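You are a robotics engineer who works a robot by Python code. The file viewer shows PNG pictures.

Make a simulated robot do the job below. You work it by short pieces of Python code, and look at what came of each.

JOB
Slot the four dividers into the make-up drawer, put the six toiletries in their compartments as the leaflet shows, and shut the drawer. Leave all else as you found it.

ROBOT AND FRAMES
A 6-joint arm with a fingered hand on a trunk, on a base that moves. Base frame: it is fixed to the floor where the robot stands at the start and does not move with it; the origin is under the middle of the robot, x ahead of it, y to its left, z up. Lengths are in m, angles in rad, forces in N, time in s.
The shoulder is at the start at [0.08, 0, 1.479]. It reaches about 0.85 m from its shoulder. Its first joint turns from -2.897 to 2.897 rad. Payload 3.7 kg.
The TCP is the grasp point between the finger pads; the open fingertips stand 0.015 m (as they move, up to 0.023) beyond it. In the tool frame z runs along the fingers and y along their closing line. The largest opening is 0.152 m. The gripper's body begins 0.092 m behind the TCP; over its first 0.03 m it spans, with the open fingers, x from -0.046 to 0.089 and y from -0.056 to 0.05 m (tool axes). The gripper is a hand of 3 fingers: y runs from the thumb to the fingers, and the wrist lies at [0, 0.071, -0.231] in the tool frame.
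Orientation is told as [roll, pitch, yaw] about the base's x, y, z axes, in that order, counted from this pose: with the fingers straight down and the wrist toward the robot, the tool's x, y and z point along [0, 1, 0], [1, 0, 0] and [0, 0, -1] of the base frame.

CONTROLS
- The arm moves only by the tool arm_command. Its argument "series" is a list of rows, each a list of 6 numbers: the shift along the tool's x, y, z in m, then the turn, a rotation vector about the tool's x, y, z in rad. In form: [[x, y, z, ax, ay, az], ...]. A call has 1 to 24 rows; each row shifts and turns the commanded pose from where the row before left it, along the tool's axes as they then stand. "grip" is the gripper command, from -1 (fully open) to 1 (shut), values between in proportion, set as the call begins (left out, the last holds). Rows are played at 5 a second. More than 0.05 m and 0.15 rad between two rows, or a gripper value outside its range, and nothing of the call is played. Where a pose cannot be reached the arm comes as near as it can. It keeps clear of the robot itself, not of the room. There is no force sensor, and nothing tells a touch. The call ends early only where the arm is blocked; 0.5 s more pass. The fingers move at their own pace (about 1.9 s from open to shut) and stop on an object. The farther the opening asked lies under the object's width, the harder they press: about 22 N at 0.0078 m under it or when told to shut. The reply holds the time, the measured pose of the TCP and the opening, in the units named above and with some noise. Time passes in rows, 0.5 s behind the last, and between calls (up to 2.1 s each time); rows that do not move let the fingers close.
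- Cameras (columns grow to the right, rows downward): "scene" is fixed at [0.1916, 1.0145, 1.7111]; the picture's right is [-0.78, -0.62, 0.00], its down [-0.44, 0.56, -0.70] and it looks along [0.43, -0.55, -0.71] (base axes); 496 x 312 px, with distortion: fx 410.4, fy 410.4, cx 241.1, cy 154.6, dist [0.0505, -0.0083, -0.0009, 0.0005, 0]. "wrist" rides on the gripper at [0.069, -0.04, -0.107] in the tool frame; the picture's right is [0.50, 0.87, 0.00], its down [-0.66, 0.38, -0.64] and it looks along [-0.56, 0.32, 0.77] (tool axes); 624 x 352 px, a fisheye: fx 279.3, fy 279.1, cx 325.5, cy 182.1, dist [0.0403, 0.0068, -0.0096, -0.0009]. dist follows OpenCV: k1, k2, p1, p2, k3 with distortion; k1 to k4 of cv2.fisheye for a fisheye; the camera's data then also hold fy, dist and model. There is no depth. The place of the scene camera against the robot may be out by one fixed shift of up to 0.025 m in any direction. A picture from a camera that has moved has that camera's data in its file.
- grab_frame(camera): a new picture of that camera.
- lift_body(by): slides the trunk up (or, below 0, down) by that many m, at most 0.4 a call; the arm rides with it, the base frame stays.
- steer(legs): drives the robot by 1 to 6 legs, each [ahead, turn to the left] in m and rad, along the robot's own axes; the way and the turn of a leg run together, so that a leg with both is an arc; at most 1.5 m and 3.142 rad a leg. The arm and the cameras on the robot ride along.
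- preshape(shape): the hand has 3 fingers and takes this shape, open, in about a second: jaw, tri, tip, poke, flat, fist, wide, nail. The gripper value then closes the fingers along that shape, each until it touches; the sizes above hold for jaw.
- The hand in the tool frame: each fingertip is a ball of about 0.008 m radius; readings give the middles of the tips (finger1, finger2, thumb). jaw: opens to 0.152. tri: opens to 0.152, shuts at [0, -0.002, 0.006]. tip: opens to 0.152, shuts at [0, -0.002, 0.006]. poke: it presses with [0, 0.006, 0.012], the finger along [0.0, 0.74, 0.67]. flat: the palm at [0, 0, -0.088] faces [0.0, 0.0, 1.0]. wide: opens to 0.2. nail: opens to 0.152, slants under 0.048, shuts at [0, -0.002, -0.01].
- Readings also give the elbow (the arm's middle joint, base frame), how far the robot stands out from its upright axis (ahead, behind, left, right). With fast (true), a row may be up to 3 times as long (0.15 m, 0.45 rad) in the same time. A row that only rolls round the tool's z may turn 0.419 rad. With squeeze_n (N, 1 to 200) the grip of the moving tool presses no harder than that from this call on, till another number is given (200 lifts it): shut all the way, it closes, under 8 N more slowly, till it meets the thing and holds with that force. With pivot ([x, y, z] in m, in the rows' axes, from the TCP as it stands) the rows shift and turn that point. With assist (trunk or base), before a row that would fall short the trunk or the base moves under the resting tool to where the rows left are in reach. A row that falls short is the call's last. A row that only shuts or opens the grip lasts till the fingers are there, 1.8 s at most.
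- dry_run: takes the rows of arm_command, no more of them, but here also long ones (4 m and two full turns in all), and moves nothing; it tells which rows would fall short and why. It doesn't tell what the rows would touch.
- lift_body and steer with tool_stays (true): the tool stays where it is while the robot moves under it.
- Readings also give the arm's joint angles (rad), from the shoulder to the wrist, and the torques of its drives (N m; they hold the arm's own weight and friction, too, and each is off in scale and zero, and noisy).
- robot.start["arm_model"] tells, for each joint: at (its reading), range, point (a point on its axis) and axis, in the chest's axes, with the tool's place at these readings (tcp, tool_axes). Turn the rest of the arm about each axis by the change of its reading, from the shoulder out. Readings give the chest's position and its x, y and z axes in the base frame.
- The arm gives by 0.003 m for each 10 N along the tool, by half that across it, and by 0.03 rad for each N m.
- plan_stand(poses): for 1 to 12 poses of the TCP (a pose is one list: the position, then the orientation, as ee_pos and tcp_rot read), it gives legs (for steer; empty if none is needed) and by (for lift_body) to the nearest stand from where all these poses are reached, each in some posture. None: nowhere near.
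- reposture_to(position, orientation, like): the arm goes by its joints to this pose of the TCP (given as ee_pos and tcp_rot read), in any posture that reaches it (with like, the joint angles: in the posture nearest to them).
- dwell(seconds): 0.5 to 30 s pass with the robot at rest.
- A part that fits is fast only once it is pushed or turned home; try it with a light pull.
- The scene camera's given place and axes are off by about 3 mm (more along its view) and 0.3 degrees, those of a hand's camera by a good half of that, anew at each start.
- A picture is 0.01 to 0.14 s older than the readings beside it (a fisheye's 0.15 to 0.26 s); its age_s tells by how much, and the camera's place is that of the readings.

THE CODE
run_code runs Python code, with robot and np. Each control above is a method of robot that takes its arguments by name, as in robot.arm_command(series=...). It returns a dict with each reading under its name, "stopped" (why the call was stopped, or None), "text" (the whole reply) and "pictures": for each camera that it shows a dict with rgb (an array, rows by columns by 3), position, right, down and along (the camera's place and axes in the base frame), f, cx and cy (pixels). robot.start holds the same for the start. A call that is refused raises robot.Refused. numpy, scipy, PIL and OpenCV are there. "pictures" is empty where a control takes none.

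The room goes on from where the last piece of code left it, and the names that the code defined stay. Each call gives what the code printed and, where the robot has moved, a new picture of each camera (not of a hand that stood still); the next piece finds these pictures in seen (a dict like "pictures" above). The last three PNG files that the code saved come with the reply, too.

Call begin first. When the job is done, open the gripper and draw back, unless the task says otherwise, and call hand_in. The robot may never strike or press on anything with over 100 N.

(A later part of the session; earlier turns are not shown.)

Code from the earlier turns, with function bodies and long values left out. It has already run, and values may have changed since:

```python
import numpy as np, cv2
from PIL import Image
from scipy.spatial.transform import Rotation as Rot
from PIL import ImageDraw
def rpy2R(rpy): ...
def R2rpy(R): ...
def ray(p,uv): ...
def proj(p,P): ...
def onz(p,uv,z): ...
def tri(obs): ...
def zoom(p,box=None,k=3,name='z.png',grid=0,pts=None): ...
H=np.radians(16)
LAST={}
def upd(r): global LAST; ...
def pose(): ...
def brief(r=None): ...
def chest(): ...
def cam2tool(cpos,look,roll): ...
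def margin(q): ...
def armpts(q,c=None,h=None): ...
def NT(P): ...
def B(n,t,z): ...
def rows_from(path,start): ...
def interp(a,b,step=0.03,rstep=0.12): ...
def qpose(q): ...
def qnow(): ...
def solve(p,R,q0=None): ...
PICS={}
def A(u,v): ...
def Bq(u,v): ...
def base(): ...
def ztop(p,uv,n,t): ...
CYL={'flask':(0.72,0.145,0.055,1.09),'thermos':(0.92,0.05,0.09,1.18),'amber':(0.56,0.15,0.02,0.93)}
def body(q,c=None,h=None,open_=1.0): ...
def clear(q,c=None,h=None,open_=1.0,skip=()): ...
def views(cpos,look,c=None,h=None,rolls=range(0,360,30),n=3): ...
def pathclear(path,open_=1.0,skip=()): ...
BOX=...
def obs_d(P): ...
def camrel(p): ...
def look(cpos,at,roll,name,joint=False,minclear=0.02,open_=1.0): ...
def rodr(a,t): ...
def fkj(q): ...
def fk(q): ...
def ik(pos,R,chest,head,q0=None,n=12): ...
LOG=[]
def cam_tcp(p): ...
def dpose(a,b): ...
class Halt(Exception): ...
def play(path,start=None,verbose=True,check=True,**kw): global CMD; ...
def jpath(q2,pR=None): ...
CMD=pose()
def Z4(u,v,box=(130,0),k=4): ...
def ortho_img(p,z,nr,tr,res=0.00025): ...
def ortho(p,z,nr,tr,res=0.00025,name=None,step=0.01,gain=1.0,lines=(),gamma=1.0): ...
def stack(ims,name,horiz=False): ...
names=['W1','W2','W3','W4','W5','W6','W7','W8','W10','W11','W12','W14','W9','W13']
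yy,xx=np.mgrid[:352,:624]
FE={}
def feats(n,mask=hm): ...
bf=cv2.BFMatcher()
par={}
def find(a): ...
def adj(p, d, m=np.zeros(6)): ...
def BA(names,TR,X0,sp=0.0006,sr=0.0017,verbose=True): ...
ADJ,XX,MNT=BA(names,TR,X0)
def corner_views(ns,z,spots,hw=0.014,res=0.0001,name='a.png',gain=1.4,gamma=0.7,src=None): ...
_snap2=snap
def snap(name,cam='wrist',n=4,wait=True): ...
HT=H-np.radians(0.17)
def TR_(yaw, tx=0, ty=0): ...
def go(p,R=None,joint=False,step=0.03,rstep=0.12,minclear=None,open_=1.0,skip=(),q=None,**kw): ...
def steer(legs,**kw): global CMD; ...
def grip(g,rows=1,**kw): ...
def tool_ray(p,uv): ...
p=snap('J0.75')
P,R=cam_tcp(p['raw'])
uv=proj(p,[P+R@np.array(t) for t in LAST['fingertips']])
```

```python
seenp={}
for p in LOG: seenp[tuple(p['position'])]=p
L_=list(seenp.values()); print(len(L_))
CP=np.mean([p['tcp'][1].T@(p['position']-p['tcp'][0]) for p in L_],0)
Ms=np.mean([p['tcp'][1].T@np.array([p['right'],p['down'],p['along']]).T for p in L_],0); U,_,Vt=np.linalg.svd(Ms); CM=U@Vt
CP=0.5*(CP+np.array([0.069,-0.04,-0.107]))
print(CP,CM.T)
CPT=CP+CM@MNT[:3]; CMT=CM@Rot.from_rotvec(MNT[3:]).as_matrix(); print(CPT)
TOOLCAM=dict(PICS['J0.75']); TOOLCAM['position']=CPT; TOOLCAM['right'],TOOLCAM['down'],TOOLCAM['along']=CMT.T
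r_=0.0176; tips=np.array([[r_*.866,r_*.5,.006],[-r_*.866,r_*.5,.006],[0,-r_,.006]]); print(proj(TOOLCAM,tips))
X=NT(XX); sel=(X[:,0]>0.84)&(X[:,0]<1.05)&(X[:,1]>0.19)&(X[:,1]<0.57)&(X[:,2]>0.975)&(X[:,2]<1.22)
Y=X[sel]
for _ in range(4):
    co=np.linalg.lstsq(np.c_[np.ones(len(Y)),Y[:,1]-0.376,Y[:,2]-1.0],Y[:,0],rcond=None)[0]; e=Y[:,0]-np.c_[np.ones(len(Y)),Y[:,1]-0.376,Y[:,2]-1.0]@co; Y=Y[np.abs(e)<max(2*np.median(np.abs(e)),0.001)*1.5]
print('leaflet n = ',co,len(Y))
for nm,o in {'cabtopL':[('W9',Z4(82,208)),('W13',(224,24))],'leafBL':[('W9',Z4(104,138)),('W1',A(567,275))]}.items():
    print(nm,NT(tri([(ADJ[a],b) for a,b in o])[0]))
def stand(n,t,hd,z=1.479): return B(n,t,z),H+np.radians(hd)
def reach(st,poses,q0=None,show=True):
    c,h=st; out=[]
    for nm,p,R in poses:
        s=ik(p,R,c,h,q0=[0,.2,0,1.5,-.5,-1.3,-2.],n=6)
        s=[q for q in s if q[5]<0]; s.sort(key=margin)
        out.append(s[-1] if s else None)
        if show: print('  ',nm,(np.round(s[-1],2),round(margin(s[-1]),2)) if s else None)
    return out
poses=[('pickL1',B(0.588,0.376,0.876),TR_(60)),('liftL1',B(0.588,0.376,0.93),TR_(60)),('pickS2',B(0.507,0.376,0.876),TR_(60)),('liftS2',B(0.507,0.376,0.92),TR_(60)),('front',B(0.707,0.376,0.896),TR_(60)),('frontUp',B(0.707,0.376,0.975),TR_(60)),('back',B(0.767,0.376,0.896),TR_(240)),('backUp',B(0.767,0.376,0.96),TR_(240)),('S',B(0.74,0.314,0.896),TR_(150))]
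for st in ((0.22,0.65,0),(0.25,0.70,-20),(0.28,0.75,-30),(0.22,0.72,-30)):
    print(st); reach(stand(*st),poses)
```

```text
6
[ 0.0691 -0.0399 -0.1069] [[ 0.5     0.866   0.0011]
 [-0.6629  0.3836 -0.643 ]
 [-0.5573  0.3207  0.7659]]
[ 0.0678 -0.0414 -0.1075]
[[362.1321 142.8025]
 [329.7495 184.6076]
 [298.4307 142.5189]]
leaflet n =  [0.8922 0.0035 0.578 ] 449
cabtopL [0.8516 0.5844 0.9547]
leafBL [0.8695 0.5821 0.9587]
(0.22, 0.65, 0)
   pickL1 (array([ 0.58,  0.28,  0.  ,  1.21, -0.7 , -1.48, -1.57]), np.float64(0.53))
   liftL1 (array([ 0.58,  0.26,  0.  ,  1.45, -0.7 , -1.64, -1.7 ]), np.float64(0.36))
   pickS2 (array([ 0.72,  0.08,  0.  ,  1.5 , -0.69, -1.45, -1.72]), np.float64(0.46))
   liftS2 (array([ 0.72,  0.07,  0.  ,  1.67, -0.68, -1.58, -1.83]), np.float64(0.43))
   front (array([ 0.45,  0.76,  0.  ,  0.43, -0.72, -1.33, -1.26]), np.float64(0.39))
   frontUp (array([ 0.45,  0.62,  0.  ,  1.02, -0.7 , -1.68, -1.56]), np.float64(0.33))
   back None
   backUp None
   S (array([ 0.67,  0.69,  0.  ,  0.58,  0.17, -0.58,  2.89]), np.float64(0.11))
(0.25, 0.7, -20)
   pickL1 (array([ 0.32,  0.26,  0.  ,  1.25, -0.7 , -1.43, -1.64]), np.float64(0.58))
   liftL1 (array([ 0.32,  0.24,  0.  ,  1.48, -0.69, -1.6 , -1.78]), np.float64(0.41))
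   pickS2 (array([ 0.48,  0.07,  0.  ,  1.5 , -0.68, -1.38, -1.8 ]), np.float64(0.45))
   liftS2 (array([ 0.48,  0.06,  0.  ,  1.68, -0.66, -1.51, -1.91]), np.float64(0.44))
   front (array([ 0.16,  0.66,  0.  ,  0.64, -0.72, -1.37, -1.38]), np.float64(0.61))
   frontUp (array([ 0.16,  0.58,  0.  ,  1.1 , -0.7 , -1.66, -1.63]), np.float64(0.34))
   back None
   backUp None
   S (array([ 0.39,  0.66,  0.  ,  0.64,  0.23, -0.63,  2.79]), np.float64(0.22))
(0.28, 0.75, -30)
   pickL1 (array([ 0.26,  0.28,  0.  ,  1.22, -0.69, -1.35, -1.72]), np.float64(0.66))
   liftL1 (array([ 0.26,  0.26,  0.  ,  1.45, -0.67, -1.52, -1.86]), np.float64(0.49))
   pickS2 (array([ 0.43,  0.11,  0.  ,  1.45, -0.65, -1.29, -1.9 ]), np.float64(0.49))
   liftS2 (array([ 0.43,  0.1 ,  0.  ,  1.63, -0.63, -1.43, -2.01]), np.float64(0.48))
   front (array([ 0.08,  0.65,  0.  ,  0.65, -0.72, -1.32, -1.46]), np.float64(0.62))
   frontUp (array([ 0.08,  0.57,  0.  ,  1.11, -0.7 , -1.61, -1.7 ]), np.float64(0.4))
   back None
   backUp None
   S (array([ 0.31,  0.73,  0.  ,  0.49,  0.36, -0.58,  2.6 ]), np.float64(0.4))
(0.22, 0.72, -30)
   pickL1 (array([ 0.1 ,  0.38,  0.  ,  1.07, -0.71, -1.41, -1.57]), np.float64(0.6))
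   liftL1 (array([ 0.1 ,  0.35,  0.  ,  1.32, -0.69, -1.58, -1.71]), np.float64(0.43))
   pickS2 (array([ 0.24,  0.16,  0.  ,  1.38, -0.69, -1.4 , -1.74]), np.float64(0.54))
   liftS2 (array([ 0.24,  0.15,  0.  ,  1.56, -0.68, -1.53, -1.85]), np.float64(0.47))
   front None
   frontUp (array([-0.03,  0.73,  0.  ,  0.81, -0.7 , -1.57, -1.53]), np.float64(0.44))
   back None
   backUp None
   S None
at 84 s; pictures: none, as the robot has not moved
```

```python
poses=[('pickL1',B(0.588,0.376,0.876),TR_(60)),('liftL1',B(0.588,0.376,0.92),TR_(60)),('pickS2',B(0.507,0.376,0.876),TR_(60)),('liftS2',B(0.507,0.376,0.91),TR_(60)),('front',B(0.707,0.376,0.896),TR_(60)),('frontUp',B(0.707,0.376,0.96),TR_(60)),('back',B(0.77,0.376,0.896),TR_(240)),('backUp',B(0.77,0.376,0.96),TR_(240)),('S',B(0.74,0.314,0.896),TR_(150)),('Sup',B(0.74,0.383,0.98),TR_(150))]
for n in (0.25,0.29):
  for t in (0.45,0.5,0.55,0.6):
    for z in (1.479,1.44):
        o=reach(stand(n,t,0,z),poses,show=False)
        print(n,t,z,[None if q is None else float(round(margin(q),2)) for q in o])
```

```text
0.25 0.45 1.479 [0.12, None, 0.13, 0.04, 0.16, None, 0.62, 0.42, 0.17, 0.28]
0.25 0.45 1.44 [0.0, None, 0.02, None, 0.03, None, 0.5, 0.32, 0.13, 0.24]
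0.25 0.5 1.479 [0.22, 0.1, 0.16, 0.15, 0.24, 0.04, 0.59, 0.39, 0.01, 0.15]
0.25 0.5 1.44 [0.11, None, 0.15, 0.06, 0.11, None, 0.46, 0.28, None, 0.12]
0.25 0.55 1.479 [0.33, 0.2, 0.21, 0.21, 0.33, 0.13, 0.6, 0.37, None, 0.03]
0.25 0.55 1.44 [0.21, 0.09, 0.21, 0.19, 0.2, 0.03, 0.45, 0.26, None, 0.01]
0.25 0.6 1.479 [0.43, 0.3, 0.29, 0.29, 0.43, 0.23, None, 0.39, None, None]
0.25 0.6 1.44 [0.32, 0.19, 0.29, 0.29, 0.3, 0.12, 0.48, 0.27, None, None]
0.29 0.45 1.479 [0.12, None, 0.02, 0.01, 0.1, None, 0.54, 0.35, 0.12, 0.26]
0.29 0.45 1.44 [0.0, None, 0.01, None, None, None, 0.43, 0.25, 0.09, 0.22]
0.29 0.5 1.479 [0.24, 0.11, 0.05, 0.04, 0.19, 0.0, 0.5, 0.31, None, 0.12]
0.29 0.5 1.44 [0.12, None, 0.04, 0.05, 0.07, None, 0.38, 0.2, None, 0.09]
0.29 0.55 1.479 [0.32, 0.22, 0.11, 0.11, 0.28, 0.1, 0.47, 0.28, None, None]
0.29 0.55 1.44 [0.24, 0.11, 0.11, 0.12, 0.17, None, 0.35, 0.17, None, None]
0.29 0.6 1.479 [0.39, 0.33, 0.2, 0.2, 0.38, 0.19, 0.49, 0.27, 0.06, None]
0.29 0.6 1.44 [0.34, 0.21, 0.2, 0.21, 0.26, 0.09, 0.35, 0.16, 0.04, None]
at 84 s; pictures: none, as the robot has not moved
```

```python
c,h=chest()
for cp in (B(0.36,0.62,1.05),B(0.33,0.58,1.0)):
    views(cp,B(0.55,0.55,0.4),n=3); print()
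for yaw in (150,180,210,240,270):
    p=B(0.40,0.6,1.0); R=TR_(yaw); q=solve(p,R); print(yaw,None if q is None else np.round(q,2),NT(p+R@CPT))
```

```text
210 tcp [0.39 0.61 0.92] q [-1.05  0.3   0.    1.25  0.85 -1.79  0.75] m 0.22 ('table', 0.027)
240 tcp [0.4  0.61 0.92] q [-1.12  0.03  0.    1.57  0.86 -1.28  1.04] m 0.41 ('table', 0.046)
270 tcp [0.4  0.61 0.92] q [-1.39 -0.11  0.    1.63  0.52 -0.6   1.59] m 0.27 ('table', 0.072)
270 tcp [0.4  0.61 0.92] q [-1.39 -0.11  0.    1.63 -2.62  0.6  -1.56] m 0.24 ('table', 0.072)
300 tcp [0.4  0.61 0.92] q [-1.71 -0.03  0.    1.44 -1.04 -0.54 -2.93] m 0.07 ('table', 0.087)
330 tcp [0.4  0.61 0.92] q [-1.85  0.26  0.    0.96 -1.45 -1.09 -2.24] m 0.64 ('rack', 0.092)

210 tcp [0.37 0.58 0.87] q [-1.08  0.28  0.    1.12  0.73 -1.8   0.5 ] m 0.21 ('table', 0.025)
240 tcp [0.37 0.58 0.87] q [-1.1  -0.01  0.    1.44  0.87 -1.35  0.75] m 0.37 ('table', 0.053)
270 tcp [0.38 0.58 0.88] q [-1.33 -0.18  0.    1.5   0.9  -0.63  1.02] m 0.2 ('table', 0.069)
270 tcp [0.38 0.58 0.88] q [-1.33 -0.18  0.    1.51 -2.25  0.63 -2.12] m 0.2 ('table', 0.069)
300 tcp [0.38 0.58 0.88] q [-1.73 -0.13  0.    1.33 -1.39 -0.31 -2.65] m 0.25 ('rack', 0.071)
330 tcp [0.38 0.58 0.88] q [-1.95  0.15  0.    0.87 -1.65 -0.99 -2.04] m 0.53 ('rack', 0.06)

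150 None [0.4017 0.5206 1.1075]
180 [-1.51  0.35  0.    1.58 -0.72 -1.81 -1.85] [0.4412 0.5321 1.1075]
210 [-1.48  0.25  0.    1.73 -0.56 -1.54 -2.29] [0.4696 0.5618 1.1075]
240 [-1.4   0.19  0.    1.82 -0.23 -1.35 -2.81] [0.4794 0.6017 1.1075]
270 [-1.29  0.19  0.    1.82  0.18 -1.33  2.89] [0.4679 0.6412 1.1075]
at 84 s; pictures: none, as the robot has not moved
```

```python
import builtins
_play=play
def play(path,start=None,verbose=True,check=True,**kw):
    global CMD
    start=start or CMD or pose()
    rows=rows_from(path,start)
    for i in range(0,len(rows),24):
        if check:
            d=robot.dry_run(series=rows[i:i+24])
            if 'would fall short' in d:
                if i>0: CMD=path[i-1]
                raise Halt(d['would fall short'])
        r=upd(robot.arm_command(series=rows[i:i+24],**kw))
        extra=[l for l in r['text'].split('\n') if l.split(':')[0] not in ('time_s','ee_pos','tcp_rot','gripper_width','shape','fingertips','joint angles','joint torques','elbow','trunk travel left (down, up)','robot x, y, heading','stands out','chest position','chest axes',"joints allow a turn about the tool's z of")]
        if extra: print('NOTE',extra)
        if r['stopped']:
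            CMD=None; brief(); raise Halt(r['stopped'])
    CMD=path[-1]
    e=dpose(pose(),CMD); e=(np.round(NT(e[0]),1),np.round(NT(e[1]),2))
    if verbose: print('t',r['time_s'],'NT',np.round(NT(r['ee_pos'])*1000,1),'w',r['gripper_width'],'q',np.round(r['joint angles'],2),'errNT',*e)
    if np.linalg.norm(e[0])>12 or np.linalg.norm(e[1])>4:
        CMD=None; raise Halt('large error %s'%(e,))
    return r
BOX['blue']=(0.53,0.65,0.57,0.61,0.875)
grip(-0.3)
go(B(0.42,0.56,1.0),TR_(190),joint=True,minclear=0.03,open_=0.7)
W=look(B(0.34,0.62,1.05),B(0.55,0.55,0.4),335,'U1',joint=True,open_=0.7)
zoom(W,k=2.5,name='a.png',grid=20)
```

```text
grip -0.3 w 0.0972 [[0.0494, 0.029, 0.0055], [-0.0508, 0.0285, 0.0055], [0.0001, -0.0561, 0.0057]] None
t 87.0 NT [419.2 559.7 999.3] w 0.0974 q [-1.44  0.21  0.    1.79 -0.68 -1.73 -2.06] errNT [-0.8 -0.3 -0.7] [ 0.07 -0.05 -0.3 ]
(('table', 0.082), 'margin', np.float64(0.33))
t 90.7 NT [388.8 605.2 925.5] w 0.0974 q [-1.91  0.34  0.    0.81 -1.49 -1.19 -2.14] errNT [ 0.8 -2.1 -0.7] [-0.29 -0.2   0.23]
  camrel (array([  67.2,  -42.5, -106.8]), array([ 0.01, -0.07, -0.03]))
at 91 s; pictures: scene, wrist, a.png
```

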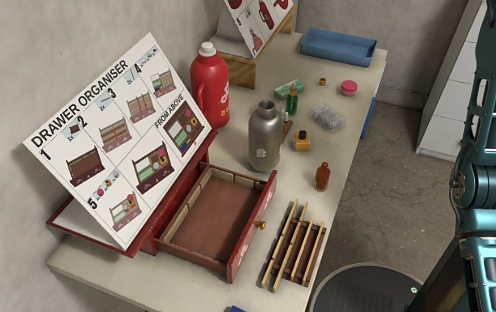

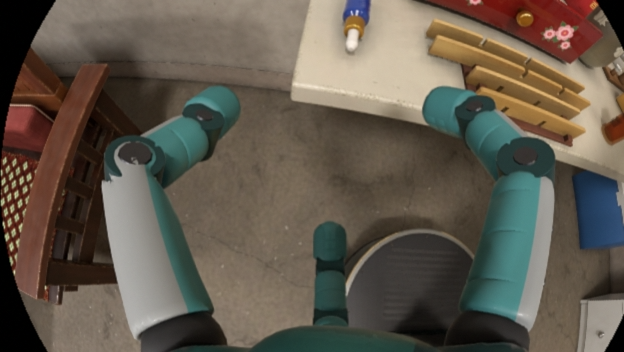

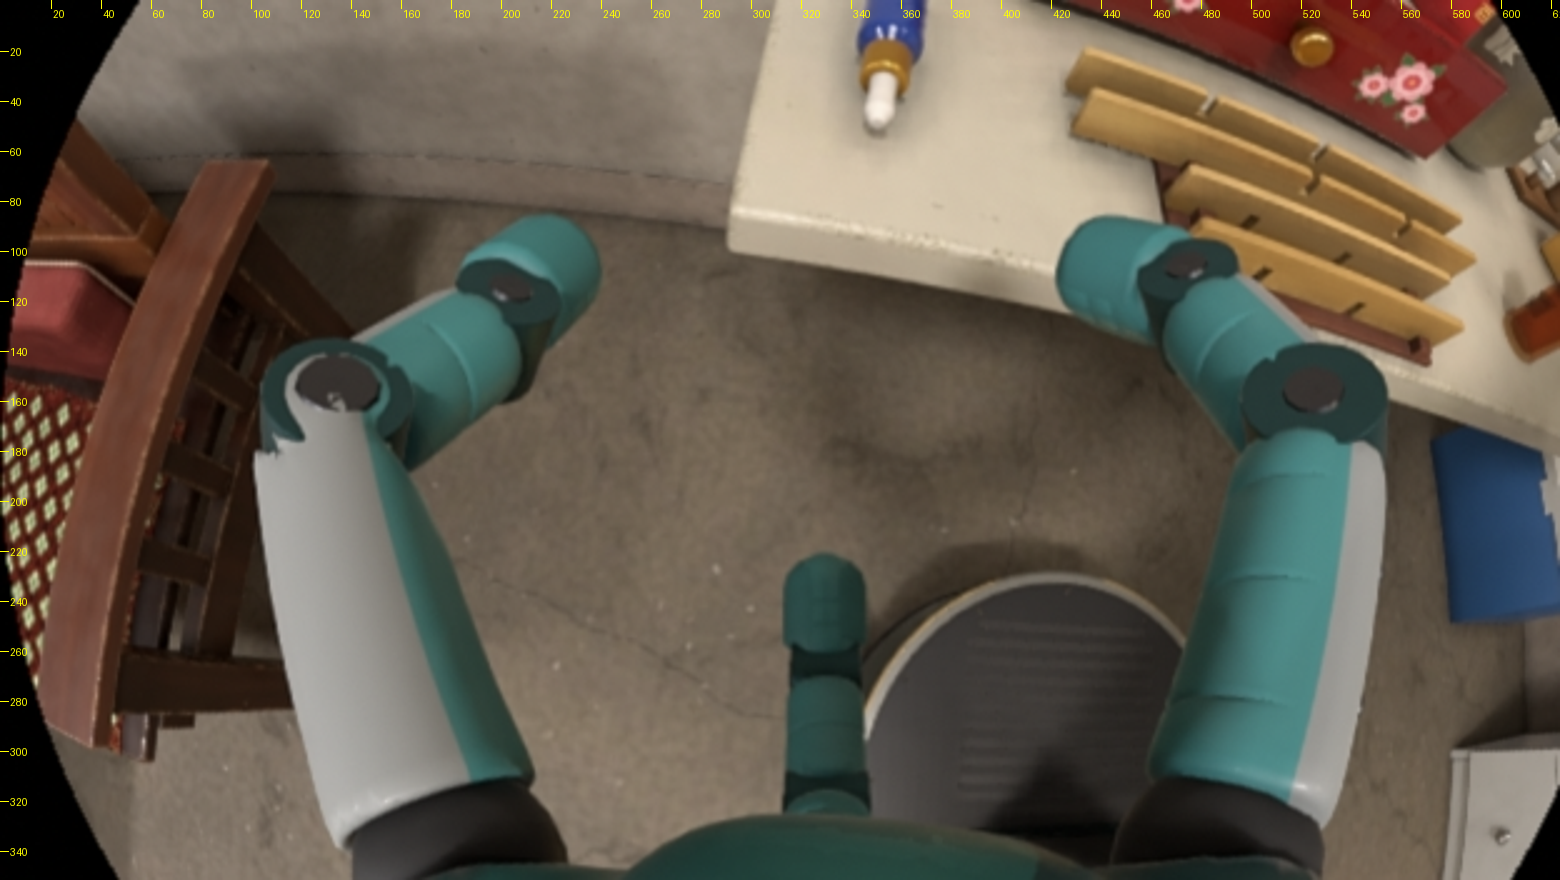

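```python
go(B(0.42,0.58,1.03),TR_(190),joint=True,minclear=0.03,open_=0.7)
go(B(0.62,0.52,1.03),TR_(170),minclear=0.03,open_=0.7)
steer([[0.085,0]],tool_stays=True)
steer([[0,89.4]],tool_stays=True)
```

```text
t 94.4 NT [ 419.6  578.1 1028.9] w 0.0974 q [-1.45  0.29  0.    1.79 -0.69 -1.79 -2.11] errNT [-0.4 -1.9 -1.1] [-0.03 -0.18 -0.24]
t 96.2 NT [ 621.9  518.2 1030.9] w 0.0974 q [-0.94  0.4   0.    1.62 -0.62 -1.65 -2.18] errNT [ 1.9 -1.8  0.9] [ 0.15 -0.15 -0.01]
base NT [0.313 0.19 ] head(table) deg 0.7 chest [0.3119 0.1905 1.4786] tcp [0.6217 0.5179 1.0305]
[-1.13  0.28  0.    1.81 -0.7  -1.81 -2.1 ]
base NT [0.313 0.192] head(table) deg 89.5 chest [0.3118 0.1904 1.4786] tcp [0.6212 0.5174 1.0295]
[ 0.74  0.22  0.    1.9  -0.58 -1.67 -2.33]
at 112 s; pictures: scene, wrist
```

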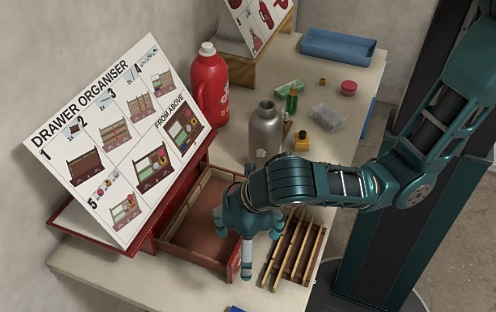

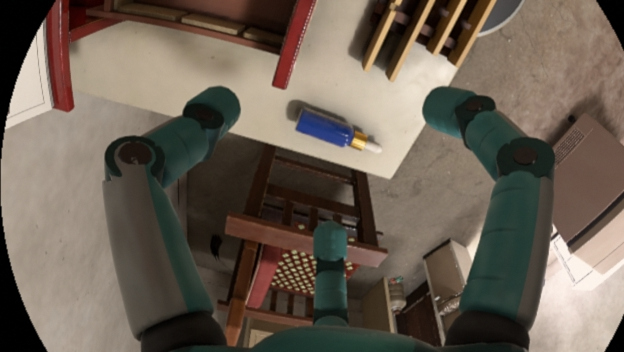

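```python
def shoulder():
    c,h=chest(); return c+0.08*np.array([np.cos(h),np.sin(h),0])
def swing(deg,**kw):
    q=qnow().copy(); q[0]-=np.radians(deg); p,R=CMD or pose(); s=shoulder(); C=Rot.from_euler('z',deg,degrees=True).as_matrix()
    return go(s+C@(p-s),C@R,joint=True,q=q,**kw)
steer([[0.2,0]])
swing(-30,minclear=0.03,open_=0.7)
steer([[0.25,0]])
go(B(0.73,0.72,1.0),TR_(150),minclear=0.03,open_=0.7)
steer([[0,-90]],tool_stays=True)
steer([[0,-89.5]],tool_stays=True)
```

```text
base NT [0.311 0.391] head(table) deg 89.5 chest [0.3139 0.3948 1.478 ] tcp [0.6219 0.7188 1.029 ]
[ 0.74  0.22  0.    1.9  -0.58 -1.67 -2.33]
t 116.9 NT [ 703.9  531.2 1029.8] w 0.0974 q [ 1.26  0.22  0.    1.9  -0.58 -1.67 -2.33] errNT [ 1.1 -1.3  0.8] [-0.01  0.09 -0.15]
base NT [0.319 0.638] head(table) deg 89.5 chest [0.3157 0.6383 1.4791] tcp [0.705  0.7761 1.0279]
[ 1.26  0.22  0.    1.89 -0.58 -1.67 -2.33]
t 120.5 NT [ 729.3  721.9 1001.3] w 0.0974 q [ 1.46  0.2   0.    1.81 -0.39 -1.43 -2.57] errNT [-0.7  2.   1.3] [ 0.25 -0.14 -0.02]
base NT [0.317 0.638] head(table) deg -0.6 chest [0.3154 0.639  1.4791] tcp [0.7301 0.7205 1.0023]
[-0.42  0.05  0.    2.02 -0.55 -1.6  -2.35]
base NT [0.315 0.64 ] head(table) deg -88.8 chest [0.3155 0.639  1.4791] tcp [0.7281 0.7277 1.0026]
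[-2.08  0.35  0.    1.6  -0.6  -1.55 -2.2 ]
at 148 s; pictures: scene, wrist
```

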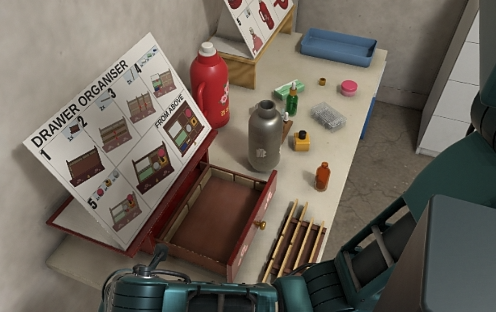

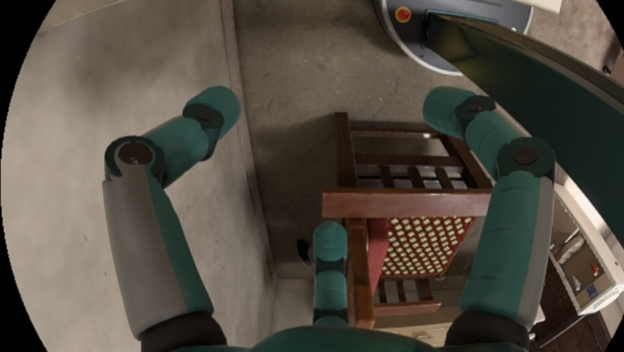

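```python
grip(0.75)
go(B(0.66,0.50,1.0),TR_(110),joint=True,minclear=0.03,open_=0.25)
go(B(0.60,0.42,0.97),TR_(75),joint=True,minclear=0.015,open_=0.25)
go(B(0.585,0.392,0.925),TR_(60),minclear=0.015,open_=0.25)
W=snap('H1'); zoom(W,k=2.5,name='a.png',grid=20)
```

```text
grip 0.75 w 0.0194 [[0.014, 0.0091, 0.0057], [-0.0154, 0.0082, 0.0057], [-0.0006, -0.0173, 0.006]] None
t 151.4 NT [661.5 501.1 999.8] w 0.0199 q [-1.58  0.11  0.    1.94 -0.66 -1.74 -2.11] errNT [ 1.5  1.  -0.2] [0.02 0.13 0.16]
t 152.9 NT [601.9 421.  970.1] w 0.0199 q [-1.32  0.06  0.    1.88 -0.74 -1.87 -1.78] errNT [1.9 1.  0.1] [-0.05 -0.16 -0.07]
Traceback (most recent call last):
  File "code39", line 5, in <module>
    go(B(0.585,0.392,0.925),TR_(60),minclear=0.015,open_=0.25)
    ~~^^^^^^^^^^^^^^^^^^^^^^^^^^^^^^^^^^^^^^^^^^^^^^^^^^^^^^^^
  File "code30", line 21, in go
    if isinstance(pc[0],str) or pc[0][1]<minclear: raise Halt(str(pc))
                                                   ^^^^^^^^^^^^^^^^^^^
Halt: (('front', 0.013), 'margin', np.float64(0.15))
at 153 s; pictures: scene, wrist
```

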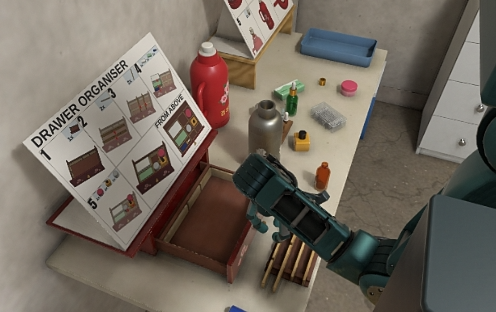

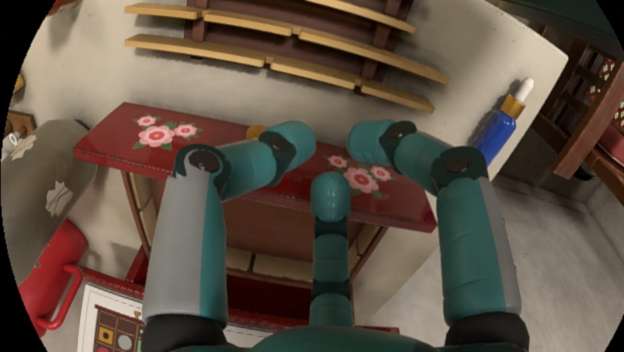

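```python
def tr_pt(uv,x=0.009):
    d=ray(TOOLCAM,uv); return CPT+d*(x-CPT[0])/d[0]
FT=[]
for r_,pip,dip in ((0.0136,(215,164),(288.5,145)),(0.0176,(203,162),(278,143)),(0.0565,(134,153),(204,116)),(0.084,(139,154),(155,93))):
    a,b=tr_pt(pip),tr_pt(dip,0.008); FT.append([r_,-a[1],a[2],-b[1],b[2]])
FT=np.array(FT); print(FT*1000)
FD=np.array([[.866,.5,0],[-.866,.5,0],[0,-1,0]])
def hand_pts(rt):
    v=[np.interp(rt,FT[:,0],FT[:,k]) for k in range(1,5)]
    chain=[(rt,0.006),(v[2],v[3]),(v[0],v[1]),(0.04,-0.095)]
    P=[];r=[]
    for f in FD:
        for i in range(3):
            for s in (0,.33,.66):
                a=np.array(chain[i])*(1-s)+np.array(chain[i+1])*s; P.append(f*a[0]+[0,0,a[1]]); r.append(0.0095 if i==0 else 0.0105)
    for l,rr in (([0,0.04,-0.19],0.045),([0,0,-0.125],0.052),([0.073,-0.042,-0.11],0.02)): P.append(np.array(l)); r.append(rr)
    return np.array(P),np.array(r)
HELD=None
def body(q,c=None,h=None,open_=None):
    if c is None: c,h=chest()
    C=rodr(np.array([0,0,1.]),h); p,R,a=fk(q); p=C@p+c; R=C@R; a=a@C.T+c
    P,r=hand_pts((LAST['gripper_width']+0.016)/2)
    if HELD is not None: P=np.r_[P,HELD[0]]; r=np.r_[r,HELD[1]]
    P=P@R.T+p
    s=np.linspace(0,1,6)[:,None]
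    return np.r_[P,a[2]+(a[4]-a[2])*s],np.r_[r,[0.055]*6]
BOX.update({'front':(0.653,0.667,0.229,0.524,0.938),'knob':(0.628,0.655,0.363,0.389,0.911),'cab':(0.85,1.08,0.168,0.586,0.958),'rack':(0.495,0.595,0.245,0.506,0.877),'drawer':(0.66,0.86,0.24,0.512,0.899)})
def _obs_d(P):
    X=NT(P); out={}
    for k,(n,t,r,z) in CYL.items():
        a=np.hypot(X[:,0]-n,X[:,1]-t)-r; b=X[:,2]-z
        out[k]=np.where((a>0)&(b>0),np.hypot(a,b),np.maximum(a,b))
    out['leaf']=np.maximum.reduce([(0.8922+0.578*(X[:,2]-1)-X[:,0])*0.866,X[:,2]-1.22,0.168-X[:,1],X[:,1]-0.586,0.865-X[:,0]])
    out['table']=np.maximum.reduce([X[:,2]-0.847,0.49-X[:,0],X[:,1]-0.645])
    return out
go(B(0.585,0.392,0.925),TR_(60),minclear=0.01)
W=snap('H1'); zoom(W,k=2.5,name='a.png',grid=20)
```

```text
[[ 13.6     46.7704 -41.6167  24.4456 -12.5025]
 [ 17.6     50.3479 -42.9583  28.8464 -14.4286]
 [ 56.5     69.4921 -51.2269  59.0986 -18.5541]
 [ 84.      68.0674 -50.7683  80.6963 -17.8201]]
t 153.8 NT [585.8 392.3 925.5] w 0.0199 q [-1.22  0.07  0.    1.69 -0.71 -1.84 -1.55] errNT [0.8 0.3 0.5] [0.34 0.01 0.03]
at 154 s; pictures: scene, wrist, a.png
```

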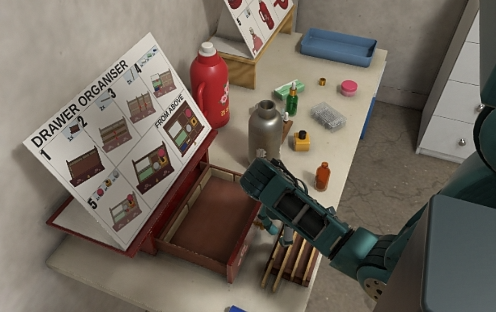

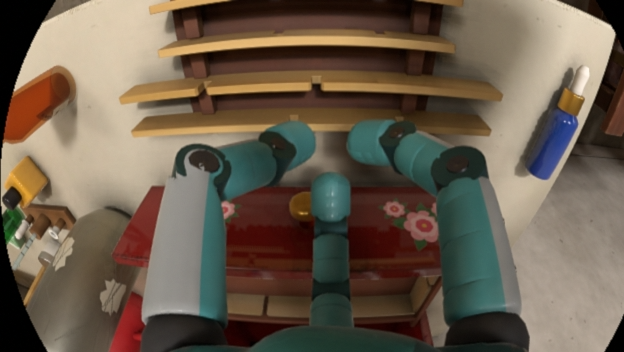

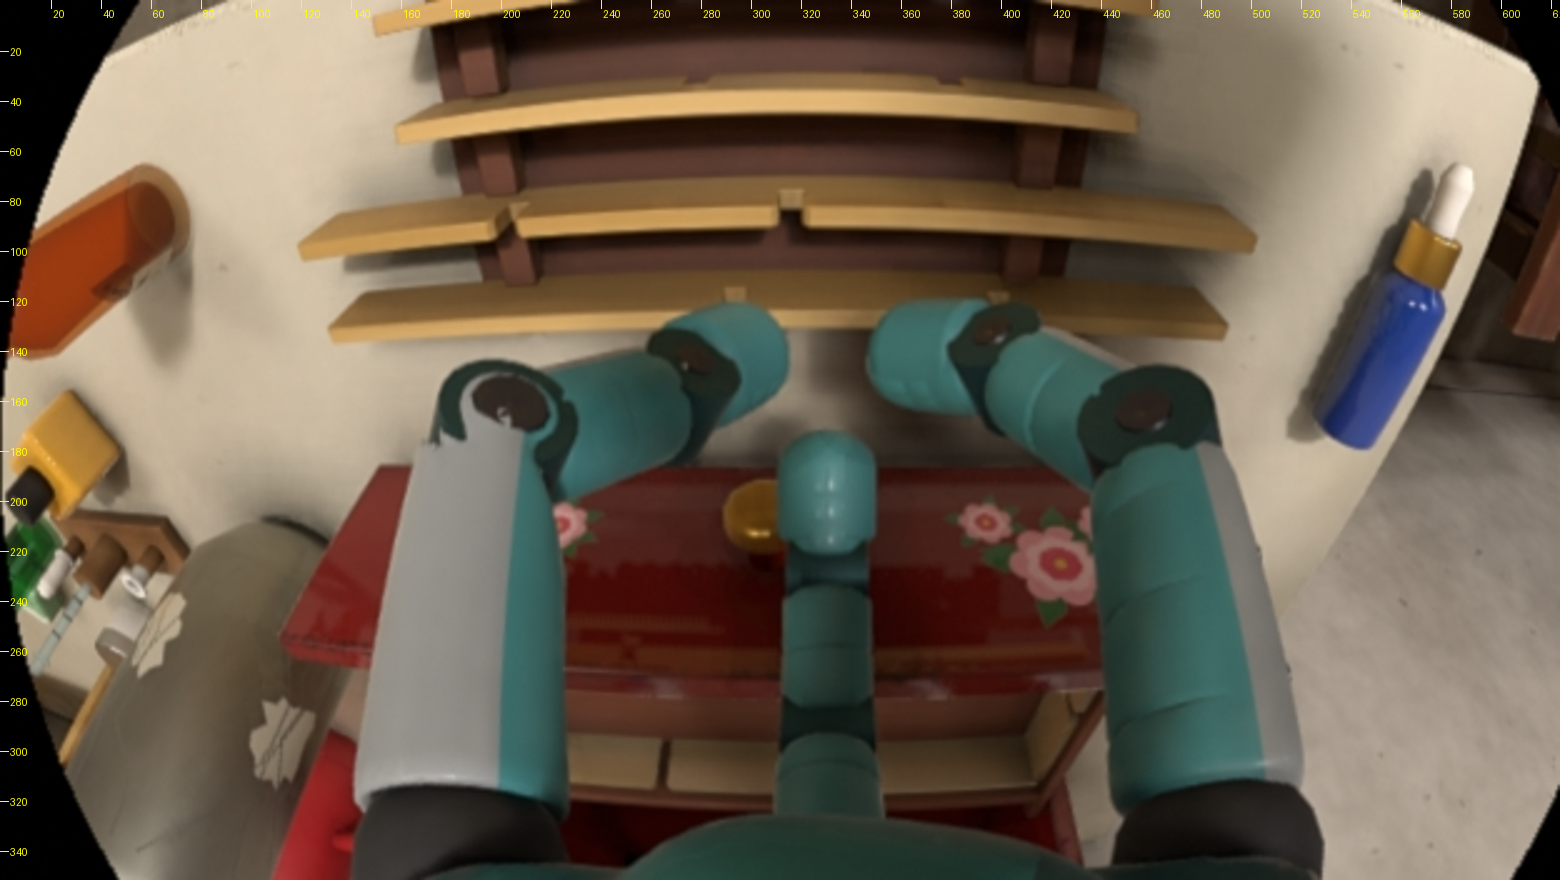

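```python
def boxedges(c,ax,hs):
    c=np.array(c); E=[]
    for i in range(3):
        j,k=[x for x in range(3) if x!=i]
        for a in(-1,1):
            for b in(-1,1):
                o=c+a*hs[j]*ax[j]+b*hs[k]*ax[k]; E.append((o-hs[i]*ax[i],o+hs[i]*ax[i]))
    return E
def overlay(p,edges,box=None,k=3,name=None,col=(0,255,255),gamma=1.0,grid=10):
    a=(255*(p['rgb']/255.)**gamma).astype(np.uint8); im=Image.fromarray(a)
    box=[int(b) for b in (box or (0,0,im.width,im.height))]
    im=im.crop(box).resize((int((box[2]-box[0])*k),int((box[3]-box[1])*k)),Image.BICUBIC); d=ImageDraw.Draw(im)
    for e in edges:
        uv=proj(p,e[0]+(e[1]-e[0])*np.linspace(0,1,25)[:,None]); d.line([tuple((x+.5-np.array(box[:2]))*k) for x in uv],fill=e[2] if len(e)>2 else col)
    if grid:
        for u in range((box[0]//grid+1)*grid,box[2],grid):
            x=(u+.5-box[0])*k; d.line([x,0,x,6],fill=(255,255,0)); d.text((x+2,6),str(u),fill=(255,255,0))
        for v in range((box[1]//grid+1)*grid,box[3],grid):
            y=(v+.5-box[1])*k; d.line([0,y,6,y],fill=(255,255,0)); d.text((8,y-5),str(v),fill=(255,255,0))
    if name: im.save(name)
    return im
NZ=np.array([np.cos(HT),np.sin(HT),0]); TZ=np.array([-np.sin(HT),np.cos(HT),0]); ZZ=np.array([0,0,1.])
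def plate(n,t,ztop,L,along='T',th=0.005,h=0.025):
    ax=[TZ,NZ,ZZ] if along=='T' else [NZ,TZ,ZZ]
    return boxedges(B(n,t,ztop-h/2),ax,[L/2,th/2,h/2])
E=plate(0.5884,0.3758,0.876,0.257)+plate(0.5613,0.376,0.876,0.257)+plate(0.5343,0.376,0.876,0.173)
stack([overlay(W,E,(110,20,230,150),6),overlay(W,E,(410,20,530,150),6)],'a.png',True)
print(dpose(cam_tcp(W['raw']),CMD))
```

```text
(array([ 0.9,  1.1, -0.5]), array([ 0.19, -0.06,  0.01]))
at 154 s; pictures: a.png
```

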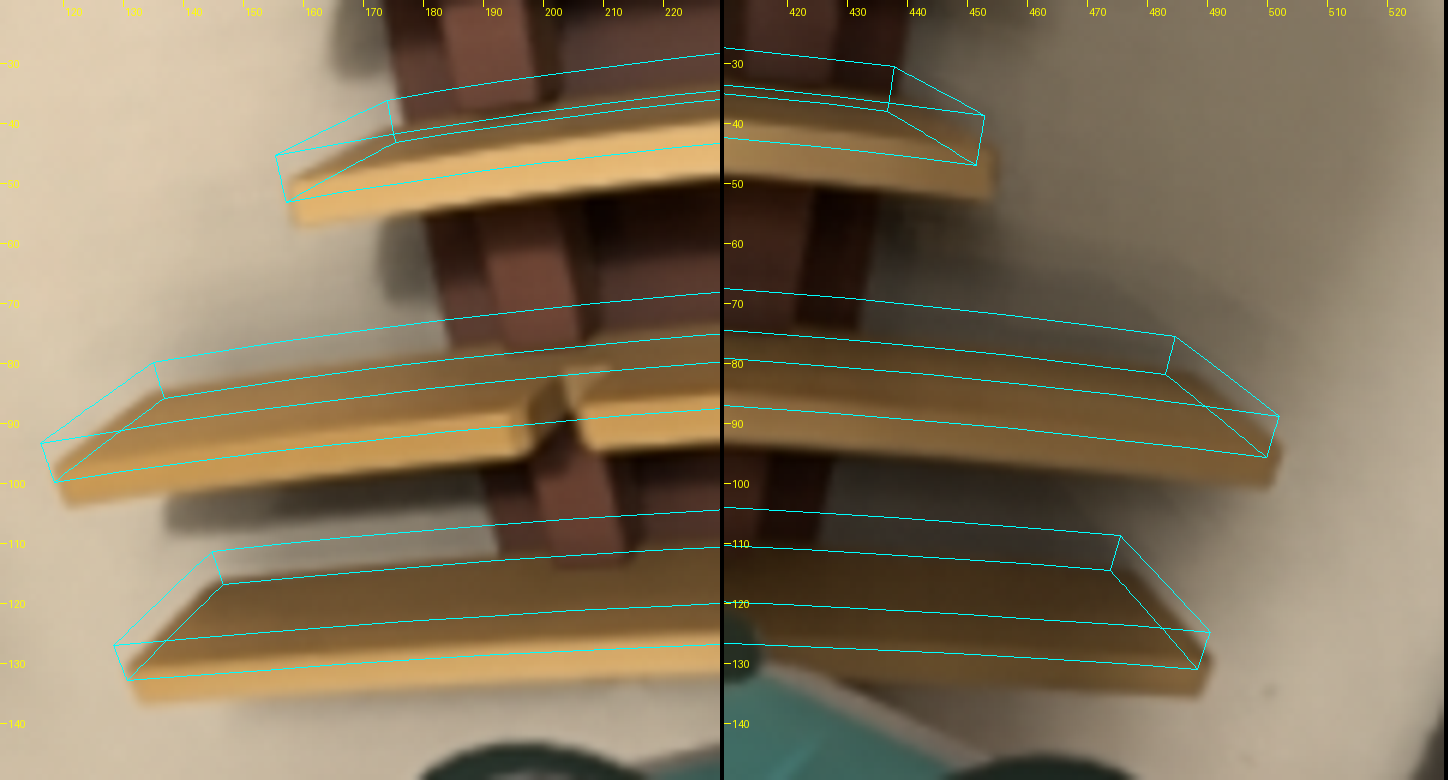

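```python
go(B(0.585,0.392,1.0),TR_(80),minclear=0.01)
grip(-1)
snap('X1')
go(B(0.68,0.38,1.01),TR_(85),minclear=0.02); snap('X2')
go(B(0.68,0.42,1.03),TR_(130),minclear=0.02); snap('X3')
views(B(0.62,0.40,1.2),B(0.66,0.38,0.87),n=3)
```

```text
t 155.4 NT [ 584.6  393.3 1000.4] w 0.0199 q [-1.23  0.04  0.    2.01 -0.73 -1.84 -2.  ] errNT [-0.5  1.3  0.4] [-0.21  0.15  0.25]
grip -1 w 0.1509 [[0.073, 0.0412, 0.0052], [-0.0736, 0.0418, 0.0056], [-0.0004, -0.085, 0.0052]] None
t 159.2 NT [ 679.7  381.2 1011.7] w 0.1509 q [-1.27  0.3   0.    1.71 -0.7  -1.78 -2.  ] errNT [-0.3  1.2  1.7] [0.08 0.23 0.07]
t 161.5 NT [ 681.4  420.2 1029.8] w 0.1509 q [-1.3   0.17  0.    1.98 -0.39 -1.55 -2.64] errNT [ 1.4  0.1 -0.2] [-0.51  0.17  0.27]
0 tcp [0.64 0.39 1.07] q [-0.72 -0.31  0.    2.22  1.07 -1.15  1.37] m 0.07 ('front', 0.077)
30 tcp [0.64 0.39 1.07] q [-1.24 -0.37  0.    2.26 -0.06 -0.57  2.54] m 0.01 ('front', 0.067)
60 tcp [0.64 0.38 1.07] q [-1.58 -0.17  0.    2.13 -1.   -1.07 -2.79] m 0.21 ('front', 0.06)
90 tcp [0.63 0.39 1.07] q [-1.61  0.1   0.    1.87 -1.23 -1.55 -2.53] m 0.46 ('front', 0.063)
120 tcp [0.63 0.39 1.07] q [-1.52  0.35  0.    1.56 -1.29 -1.92 -2.32] m 0.09 ('front', 0.069)
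330 tcp [0.64 0.39 1.07] q [-0.52 -0.07  0.    2.03  1.3  -1.8   1.14] m 0.21 ('front', 0.081)
at 162 s; pictures: scene, wrist
```

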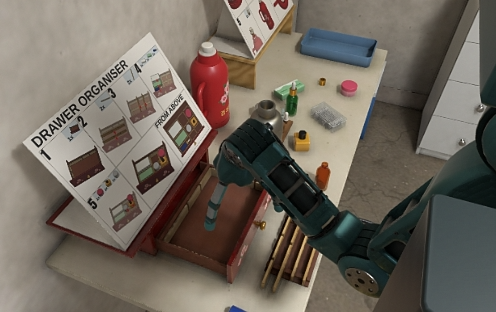

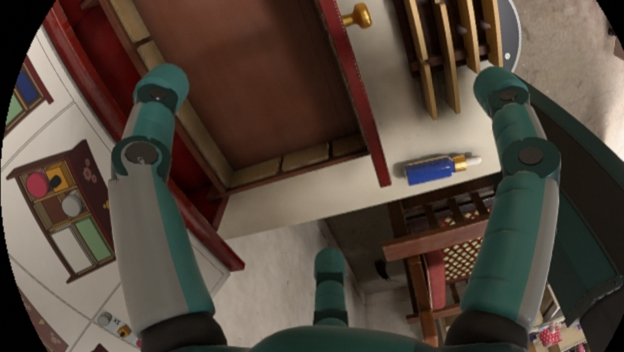

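```python
look(B(0.62,0.40,1.2),B(0.66,0.38,0.87),115,'X4',joint=True)
look(B(0.72,0.38,1.2),B(0.76,0.38,0.87),85,'X5',joint=True)
look(B(0.64,0.42,1.2),B(0.68,0.40,0.87),60,'X6',joint=True)
new=['V0','U1','H1','X1','X2','X3','X4','X5','X6']
CORR={}
for n in new: CORR[n]=PICS[n]; PICS[n]=PICS[n]['raw']
def handmask(w):
    m=np.full((352,624),255,np.uint8); m[np.hypot(xx-325.5,yy-182)>300]=0
    P,r=hand_pts((w+0.016)/2); P=P[:-3]; r=r[:-3]
    for a,b in zip(P,r):
        uv=proj(TOOLCAM,a); rad=279*np.arcsin(min(0.99,(b+0.004)/np.linalg.norm(a-CPT)))*1.15
        cv2.circle(m,(int(uv[0]),int(uv[1])),int(rad),0,-1)
    m[315:]=0
    return m
for n in new: feats(n,handmask(PICS[n]['read']['gripper_width']))
def tracks(names,tol=0.02):
    global par
    par={}
    for i,a in enumerate(names):
        for b in names[i+1:]:
            m=bf.knnMatch(FE[a][1],FE[b][1],k=2); bl=PICS[b]['position']-PICS[a]['position']
            for x,y in m:
                if x.distance>0.75*y.distance or x.distance>260: continue
                da,db=FE[a][2][x.queryIdx],FE[b][2][x.trainIdx]; nn=np.cross(bl,da); nn/=np.linalg.norm(nn)
                if abs(nn@db)<tol: par[find((a,x.queryIdx))]=find((b,x.trainIdx))
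    tr={}
    for k in list(par): tr.setdefault(find(k),[]).append(k)
    TR=[];X0=[];DE=[]
    for t in tr.values():
        if len({a for a,_ in t})!=len(t) or len(t)<2: continue
        obs=[(a,FE[a][0][i]) for a,i in t]; ds=np.array([FE[a][2][i] for a,i in t])
        if (ds@ds.T).min()>np.cos(np.radians(4)): continue
        X,e=tri([(PICS[a],uv) for a,uv in obs]); x=NT(X)
        if 0.62<x[0]<0.86 and 0.22<x[1]<0.53 and x[2]>0.85 and x[2]<0.945: obs=[o for o in obs if o[0] not in('W1','W2','W3','W4','W5','W6','W7')]
        if len(obs)>=2 and np.abs(e).max()<5 and np.linalg.norm(X)<3 and X[2]>-0.1: TR.append(obs);X0.append(X);DE.append([FE[a][1][i] for a,i in t])
    return TR,X0,DE
allnames=names+new
TR2,X02,DE2=tracks(allnames)
print(len(TR2),{n:sum(any(a==n for a,_ in t) for t in TR2) for n in allnames})
ADJ2,XX2,MNT2=BA(allnames,TR2,X02)
```

```text
(('front', 0.056), 'margin', np.float64(0.14))
t 163.8 NT [ 631.5  388.5 1067.9] w 0.151 q [-1.54  0.3   0.    1.62 -1.29 -1.86 -2.35] errNT [1.6 1.2 0.3] [-0.31 -0.46  0.12]
  camrel (array([  66.3,  -42.6, -106.7]), array([ 0.14, -0.08,  0.03]))
(('front', 0.063), 'margin', np.float64(0.15))
t 166.6 NT [ 737.4  376.1 1069.5] w 0.151 q [-1.5   0.1   0.    1.86 -0.88 -1.02 -2.85] errNT [0.9 3.8 1.6] [-0.13 -0.18  0.14]
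  camrel (array([  67.7,  -41.2, -104.7]), array([ 0.05, -0.11, -0.06]))
(('front', 0.059), 'margin', np.float64(0.18))
t 168.1 NT [ 655.9  404.2 1069.3] w 0.151 q [-1.66 -0.12  0.    2.08 -1.05 -1.13 -2.75] errNT [-0.4 -0.2  0.8] [-0.16 -0.29  0.32]
  camrel (array([  67.8,  -40.2, -108. ]), array([-0.04,  0.  , -0.05]))
1789 {'W1': 417, 'W2': 369, 'W3': 358, 'W4': 120, 'W5': 367, 'W6': 347, 'W7': 158, 'W8': 315, 'W10': 265, 'W11': 245, 'W12': 195, 'W14': 300, 'W9': 271, 'W13': 154, 'V0': 168, 'U1': 49, 'H1': 65, 'X1': 98, 'X2': 177, 'X3': 209, 'X4': 213, 'X5': 172, 'X6': 214}
median resid 0.14459006201608698
mount [-1.96 -0.86 -0.81] [-0.051 -0.127 -0.084] +- [0.16 0.18 0.42 0.03 0.02 0.04]
W1 [ 0.53 -1.25 -0.04] [-0.038  0.099 -0.025]
W2 [ 0.39  0.16 -0.85] [-0.016 -0.094  0.002]
W3 [-0.08  1.06  0.36] [-0.086  0.014 -0.14 ]
W4 [-0.79  0.04 -0.65] [-0.015  0.133  0.085]
W5 [-0.61 -0.3   1.25] [ 0.026 -0.054 -0.027]
W6 [ 0.36 -0.66  0.85] [ 0.033 -0.07   0.072]
W7 [ 0.77 -0.06  0.38] [ 0.036 -0.011 -0.004]
W8 [-0.94  0.19 -0.72] [ 0.003  0.01  -0.01 ]
W10 [-0.31  0.12  0.91] [ 0.032 -0.065  0.015]
W11 [ 1.45  1.15 -0.55] [-0.027  0.019  0.024]
W12 [-0.17 -0.15  0.14] [0.007 0.007 0.027]
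W14 [-0.56 -0.93 -0.1 ] [-0.032  0.047 -0.012]
W9 [ 0.93 -0.06 -0.59] [ 0.005 -0.028  0.075]
W13 [-0.74  0.55  0.12] [ 0.037 -0.008 -0.005]
V0 [-0.26  0.67 -0.57] [-0.079  0.048  0.022]
U1 [ 0.03 -0.57 -0.64] [0.02  0.033 0.049]
H1 [-0.51  0.3  -0.  ] [ 0.051  0.046 -0.007]
X1 [ 0.09 -0.3   0.04] [-0.044 -0.041 -0.158]
X2 [ 0.37 -0.72 -0.09] [-0.043  0.046 -0.093]
X3 [ 0.75  0.19 -0.46] [0.089 0.112 0.107]
X4 [-1.94  0.64  0.92] [ 0.058 -0.016 -0.015]
X5 [ 0.12 -0.66  0.62] [-0.008 -0.057  0.025]
X6 [ 1.12  0.59 -0.33] [ 0.044 -0.136  0.06 ]
at 169 s; pictures: scene, wrist
```

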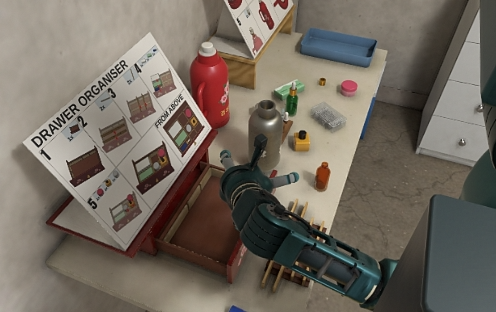

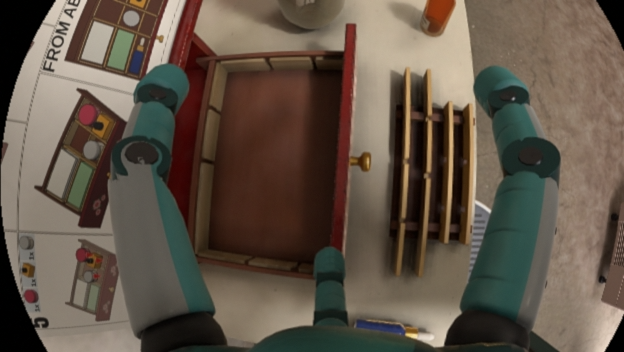

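```python
MNT=MNT2; ADJ=ADJ2; XX=XX2
CPT=CP+CM@MNT[:3]; CMT=CM@Rot.from_rotvec(MNT[3:]).as_matrix(); print(CPT)
TOOLCAM['position']=CPT; TOOLCAM['right'],TOOLCAM['down'],TOOLCAM['along']=CMT.T
print(proj(TOOLCAM,tips))
corner_views(['W8','W9','X3','X5','X6'],0.895,[(0.7685,0.502),(0.709,0.502),(0.768,0.249),(0.708,0.249),(0.838,0.383),(0.838,0.3135)],hw=0.013)
stack([ortho(ADJ[k],0.876,(0.495,0.605),(0.235,0.515),res=0.0002,gamma=0.8) for k in ('W10','X4','H1')],'b.png')
```

```text
[ 0.0691 -0.0422 -0.107 ]
[[362.219  145.6792]
 [329.9916 187.0452]
 [298.7366 145.4799]]
at 169 s; pictures: a.png, b.png
```

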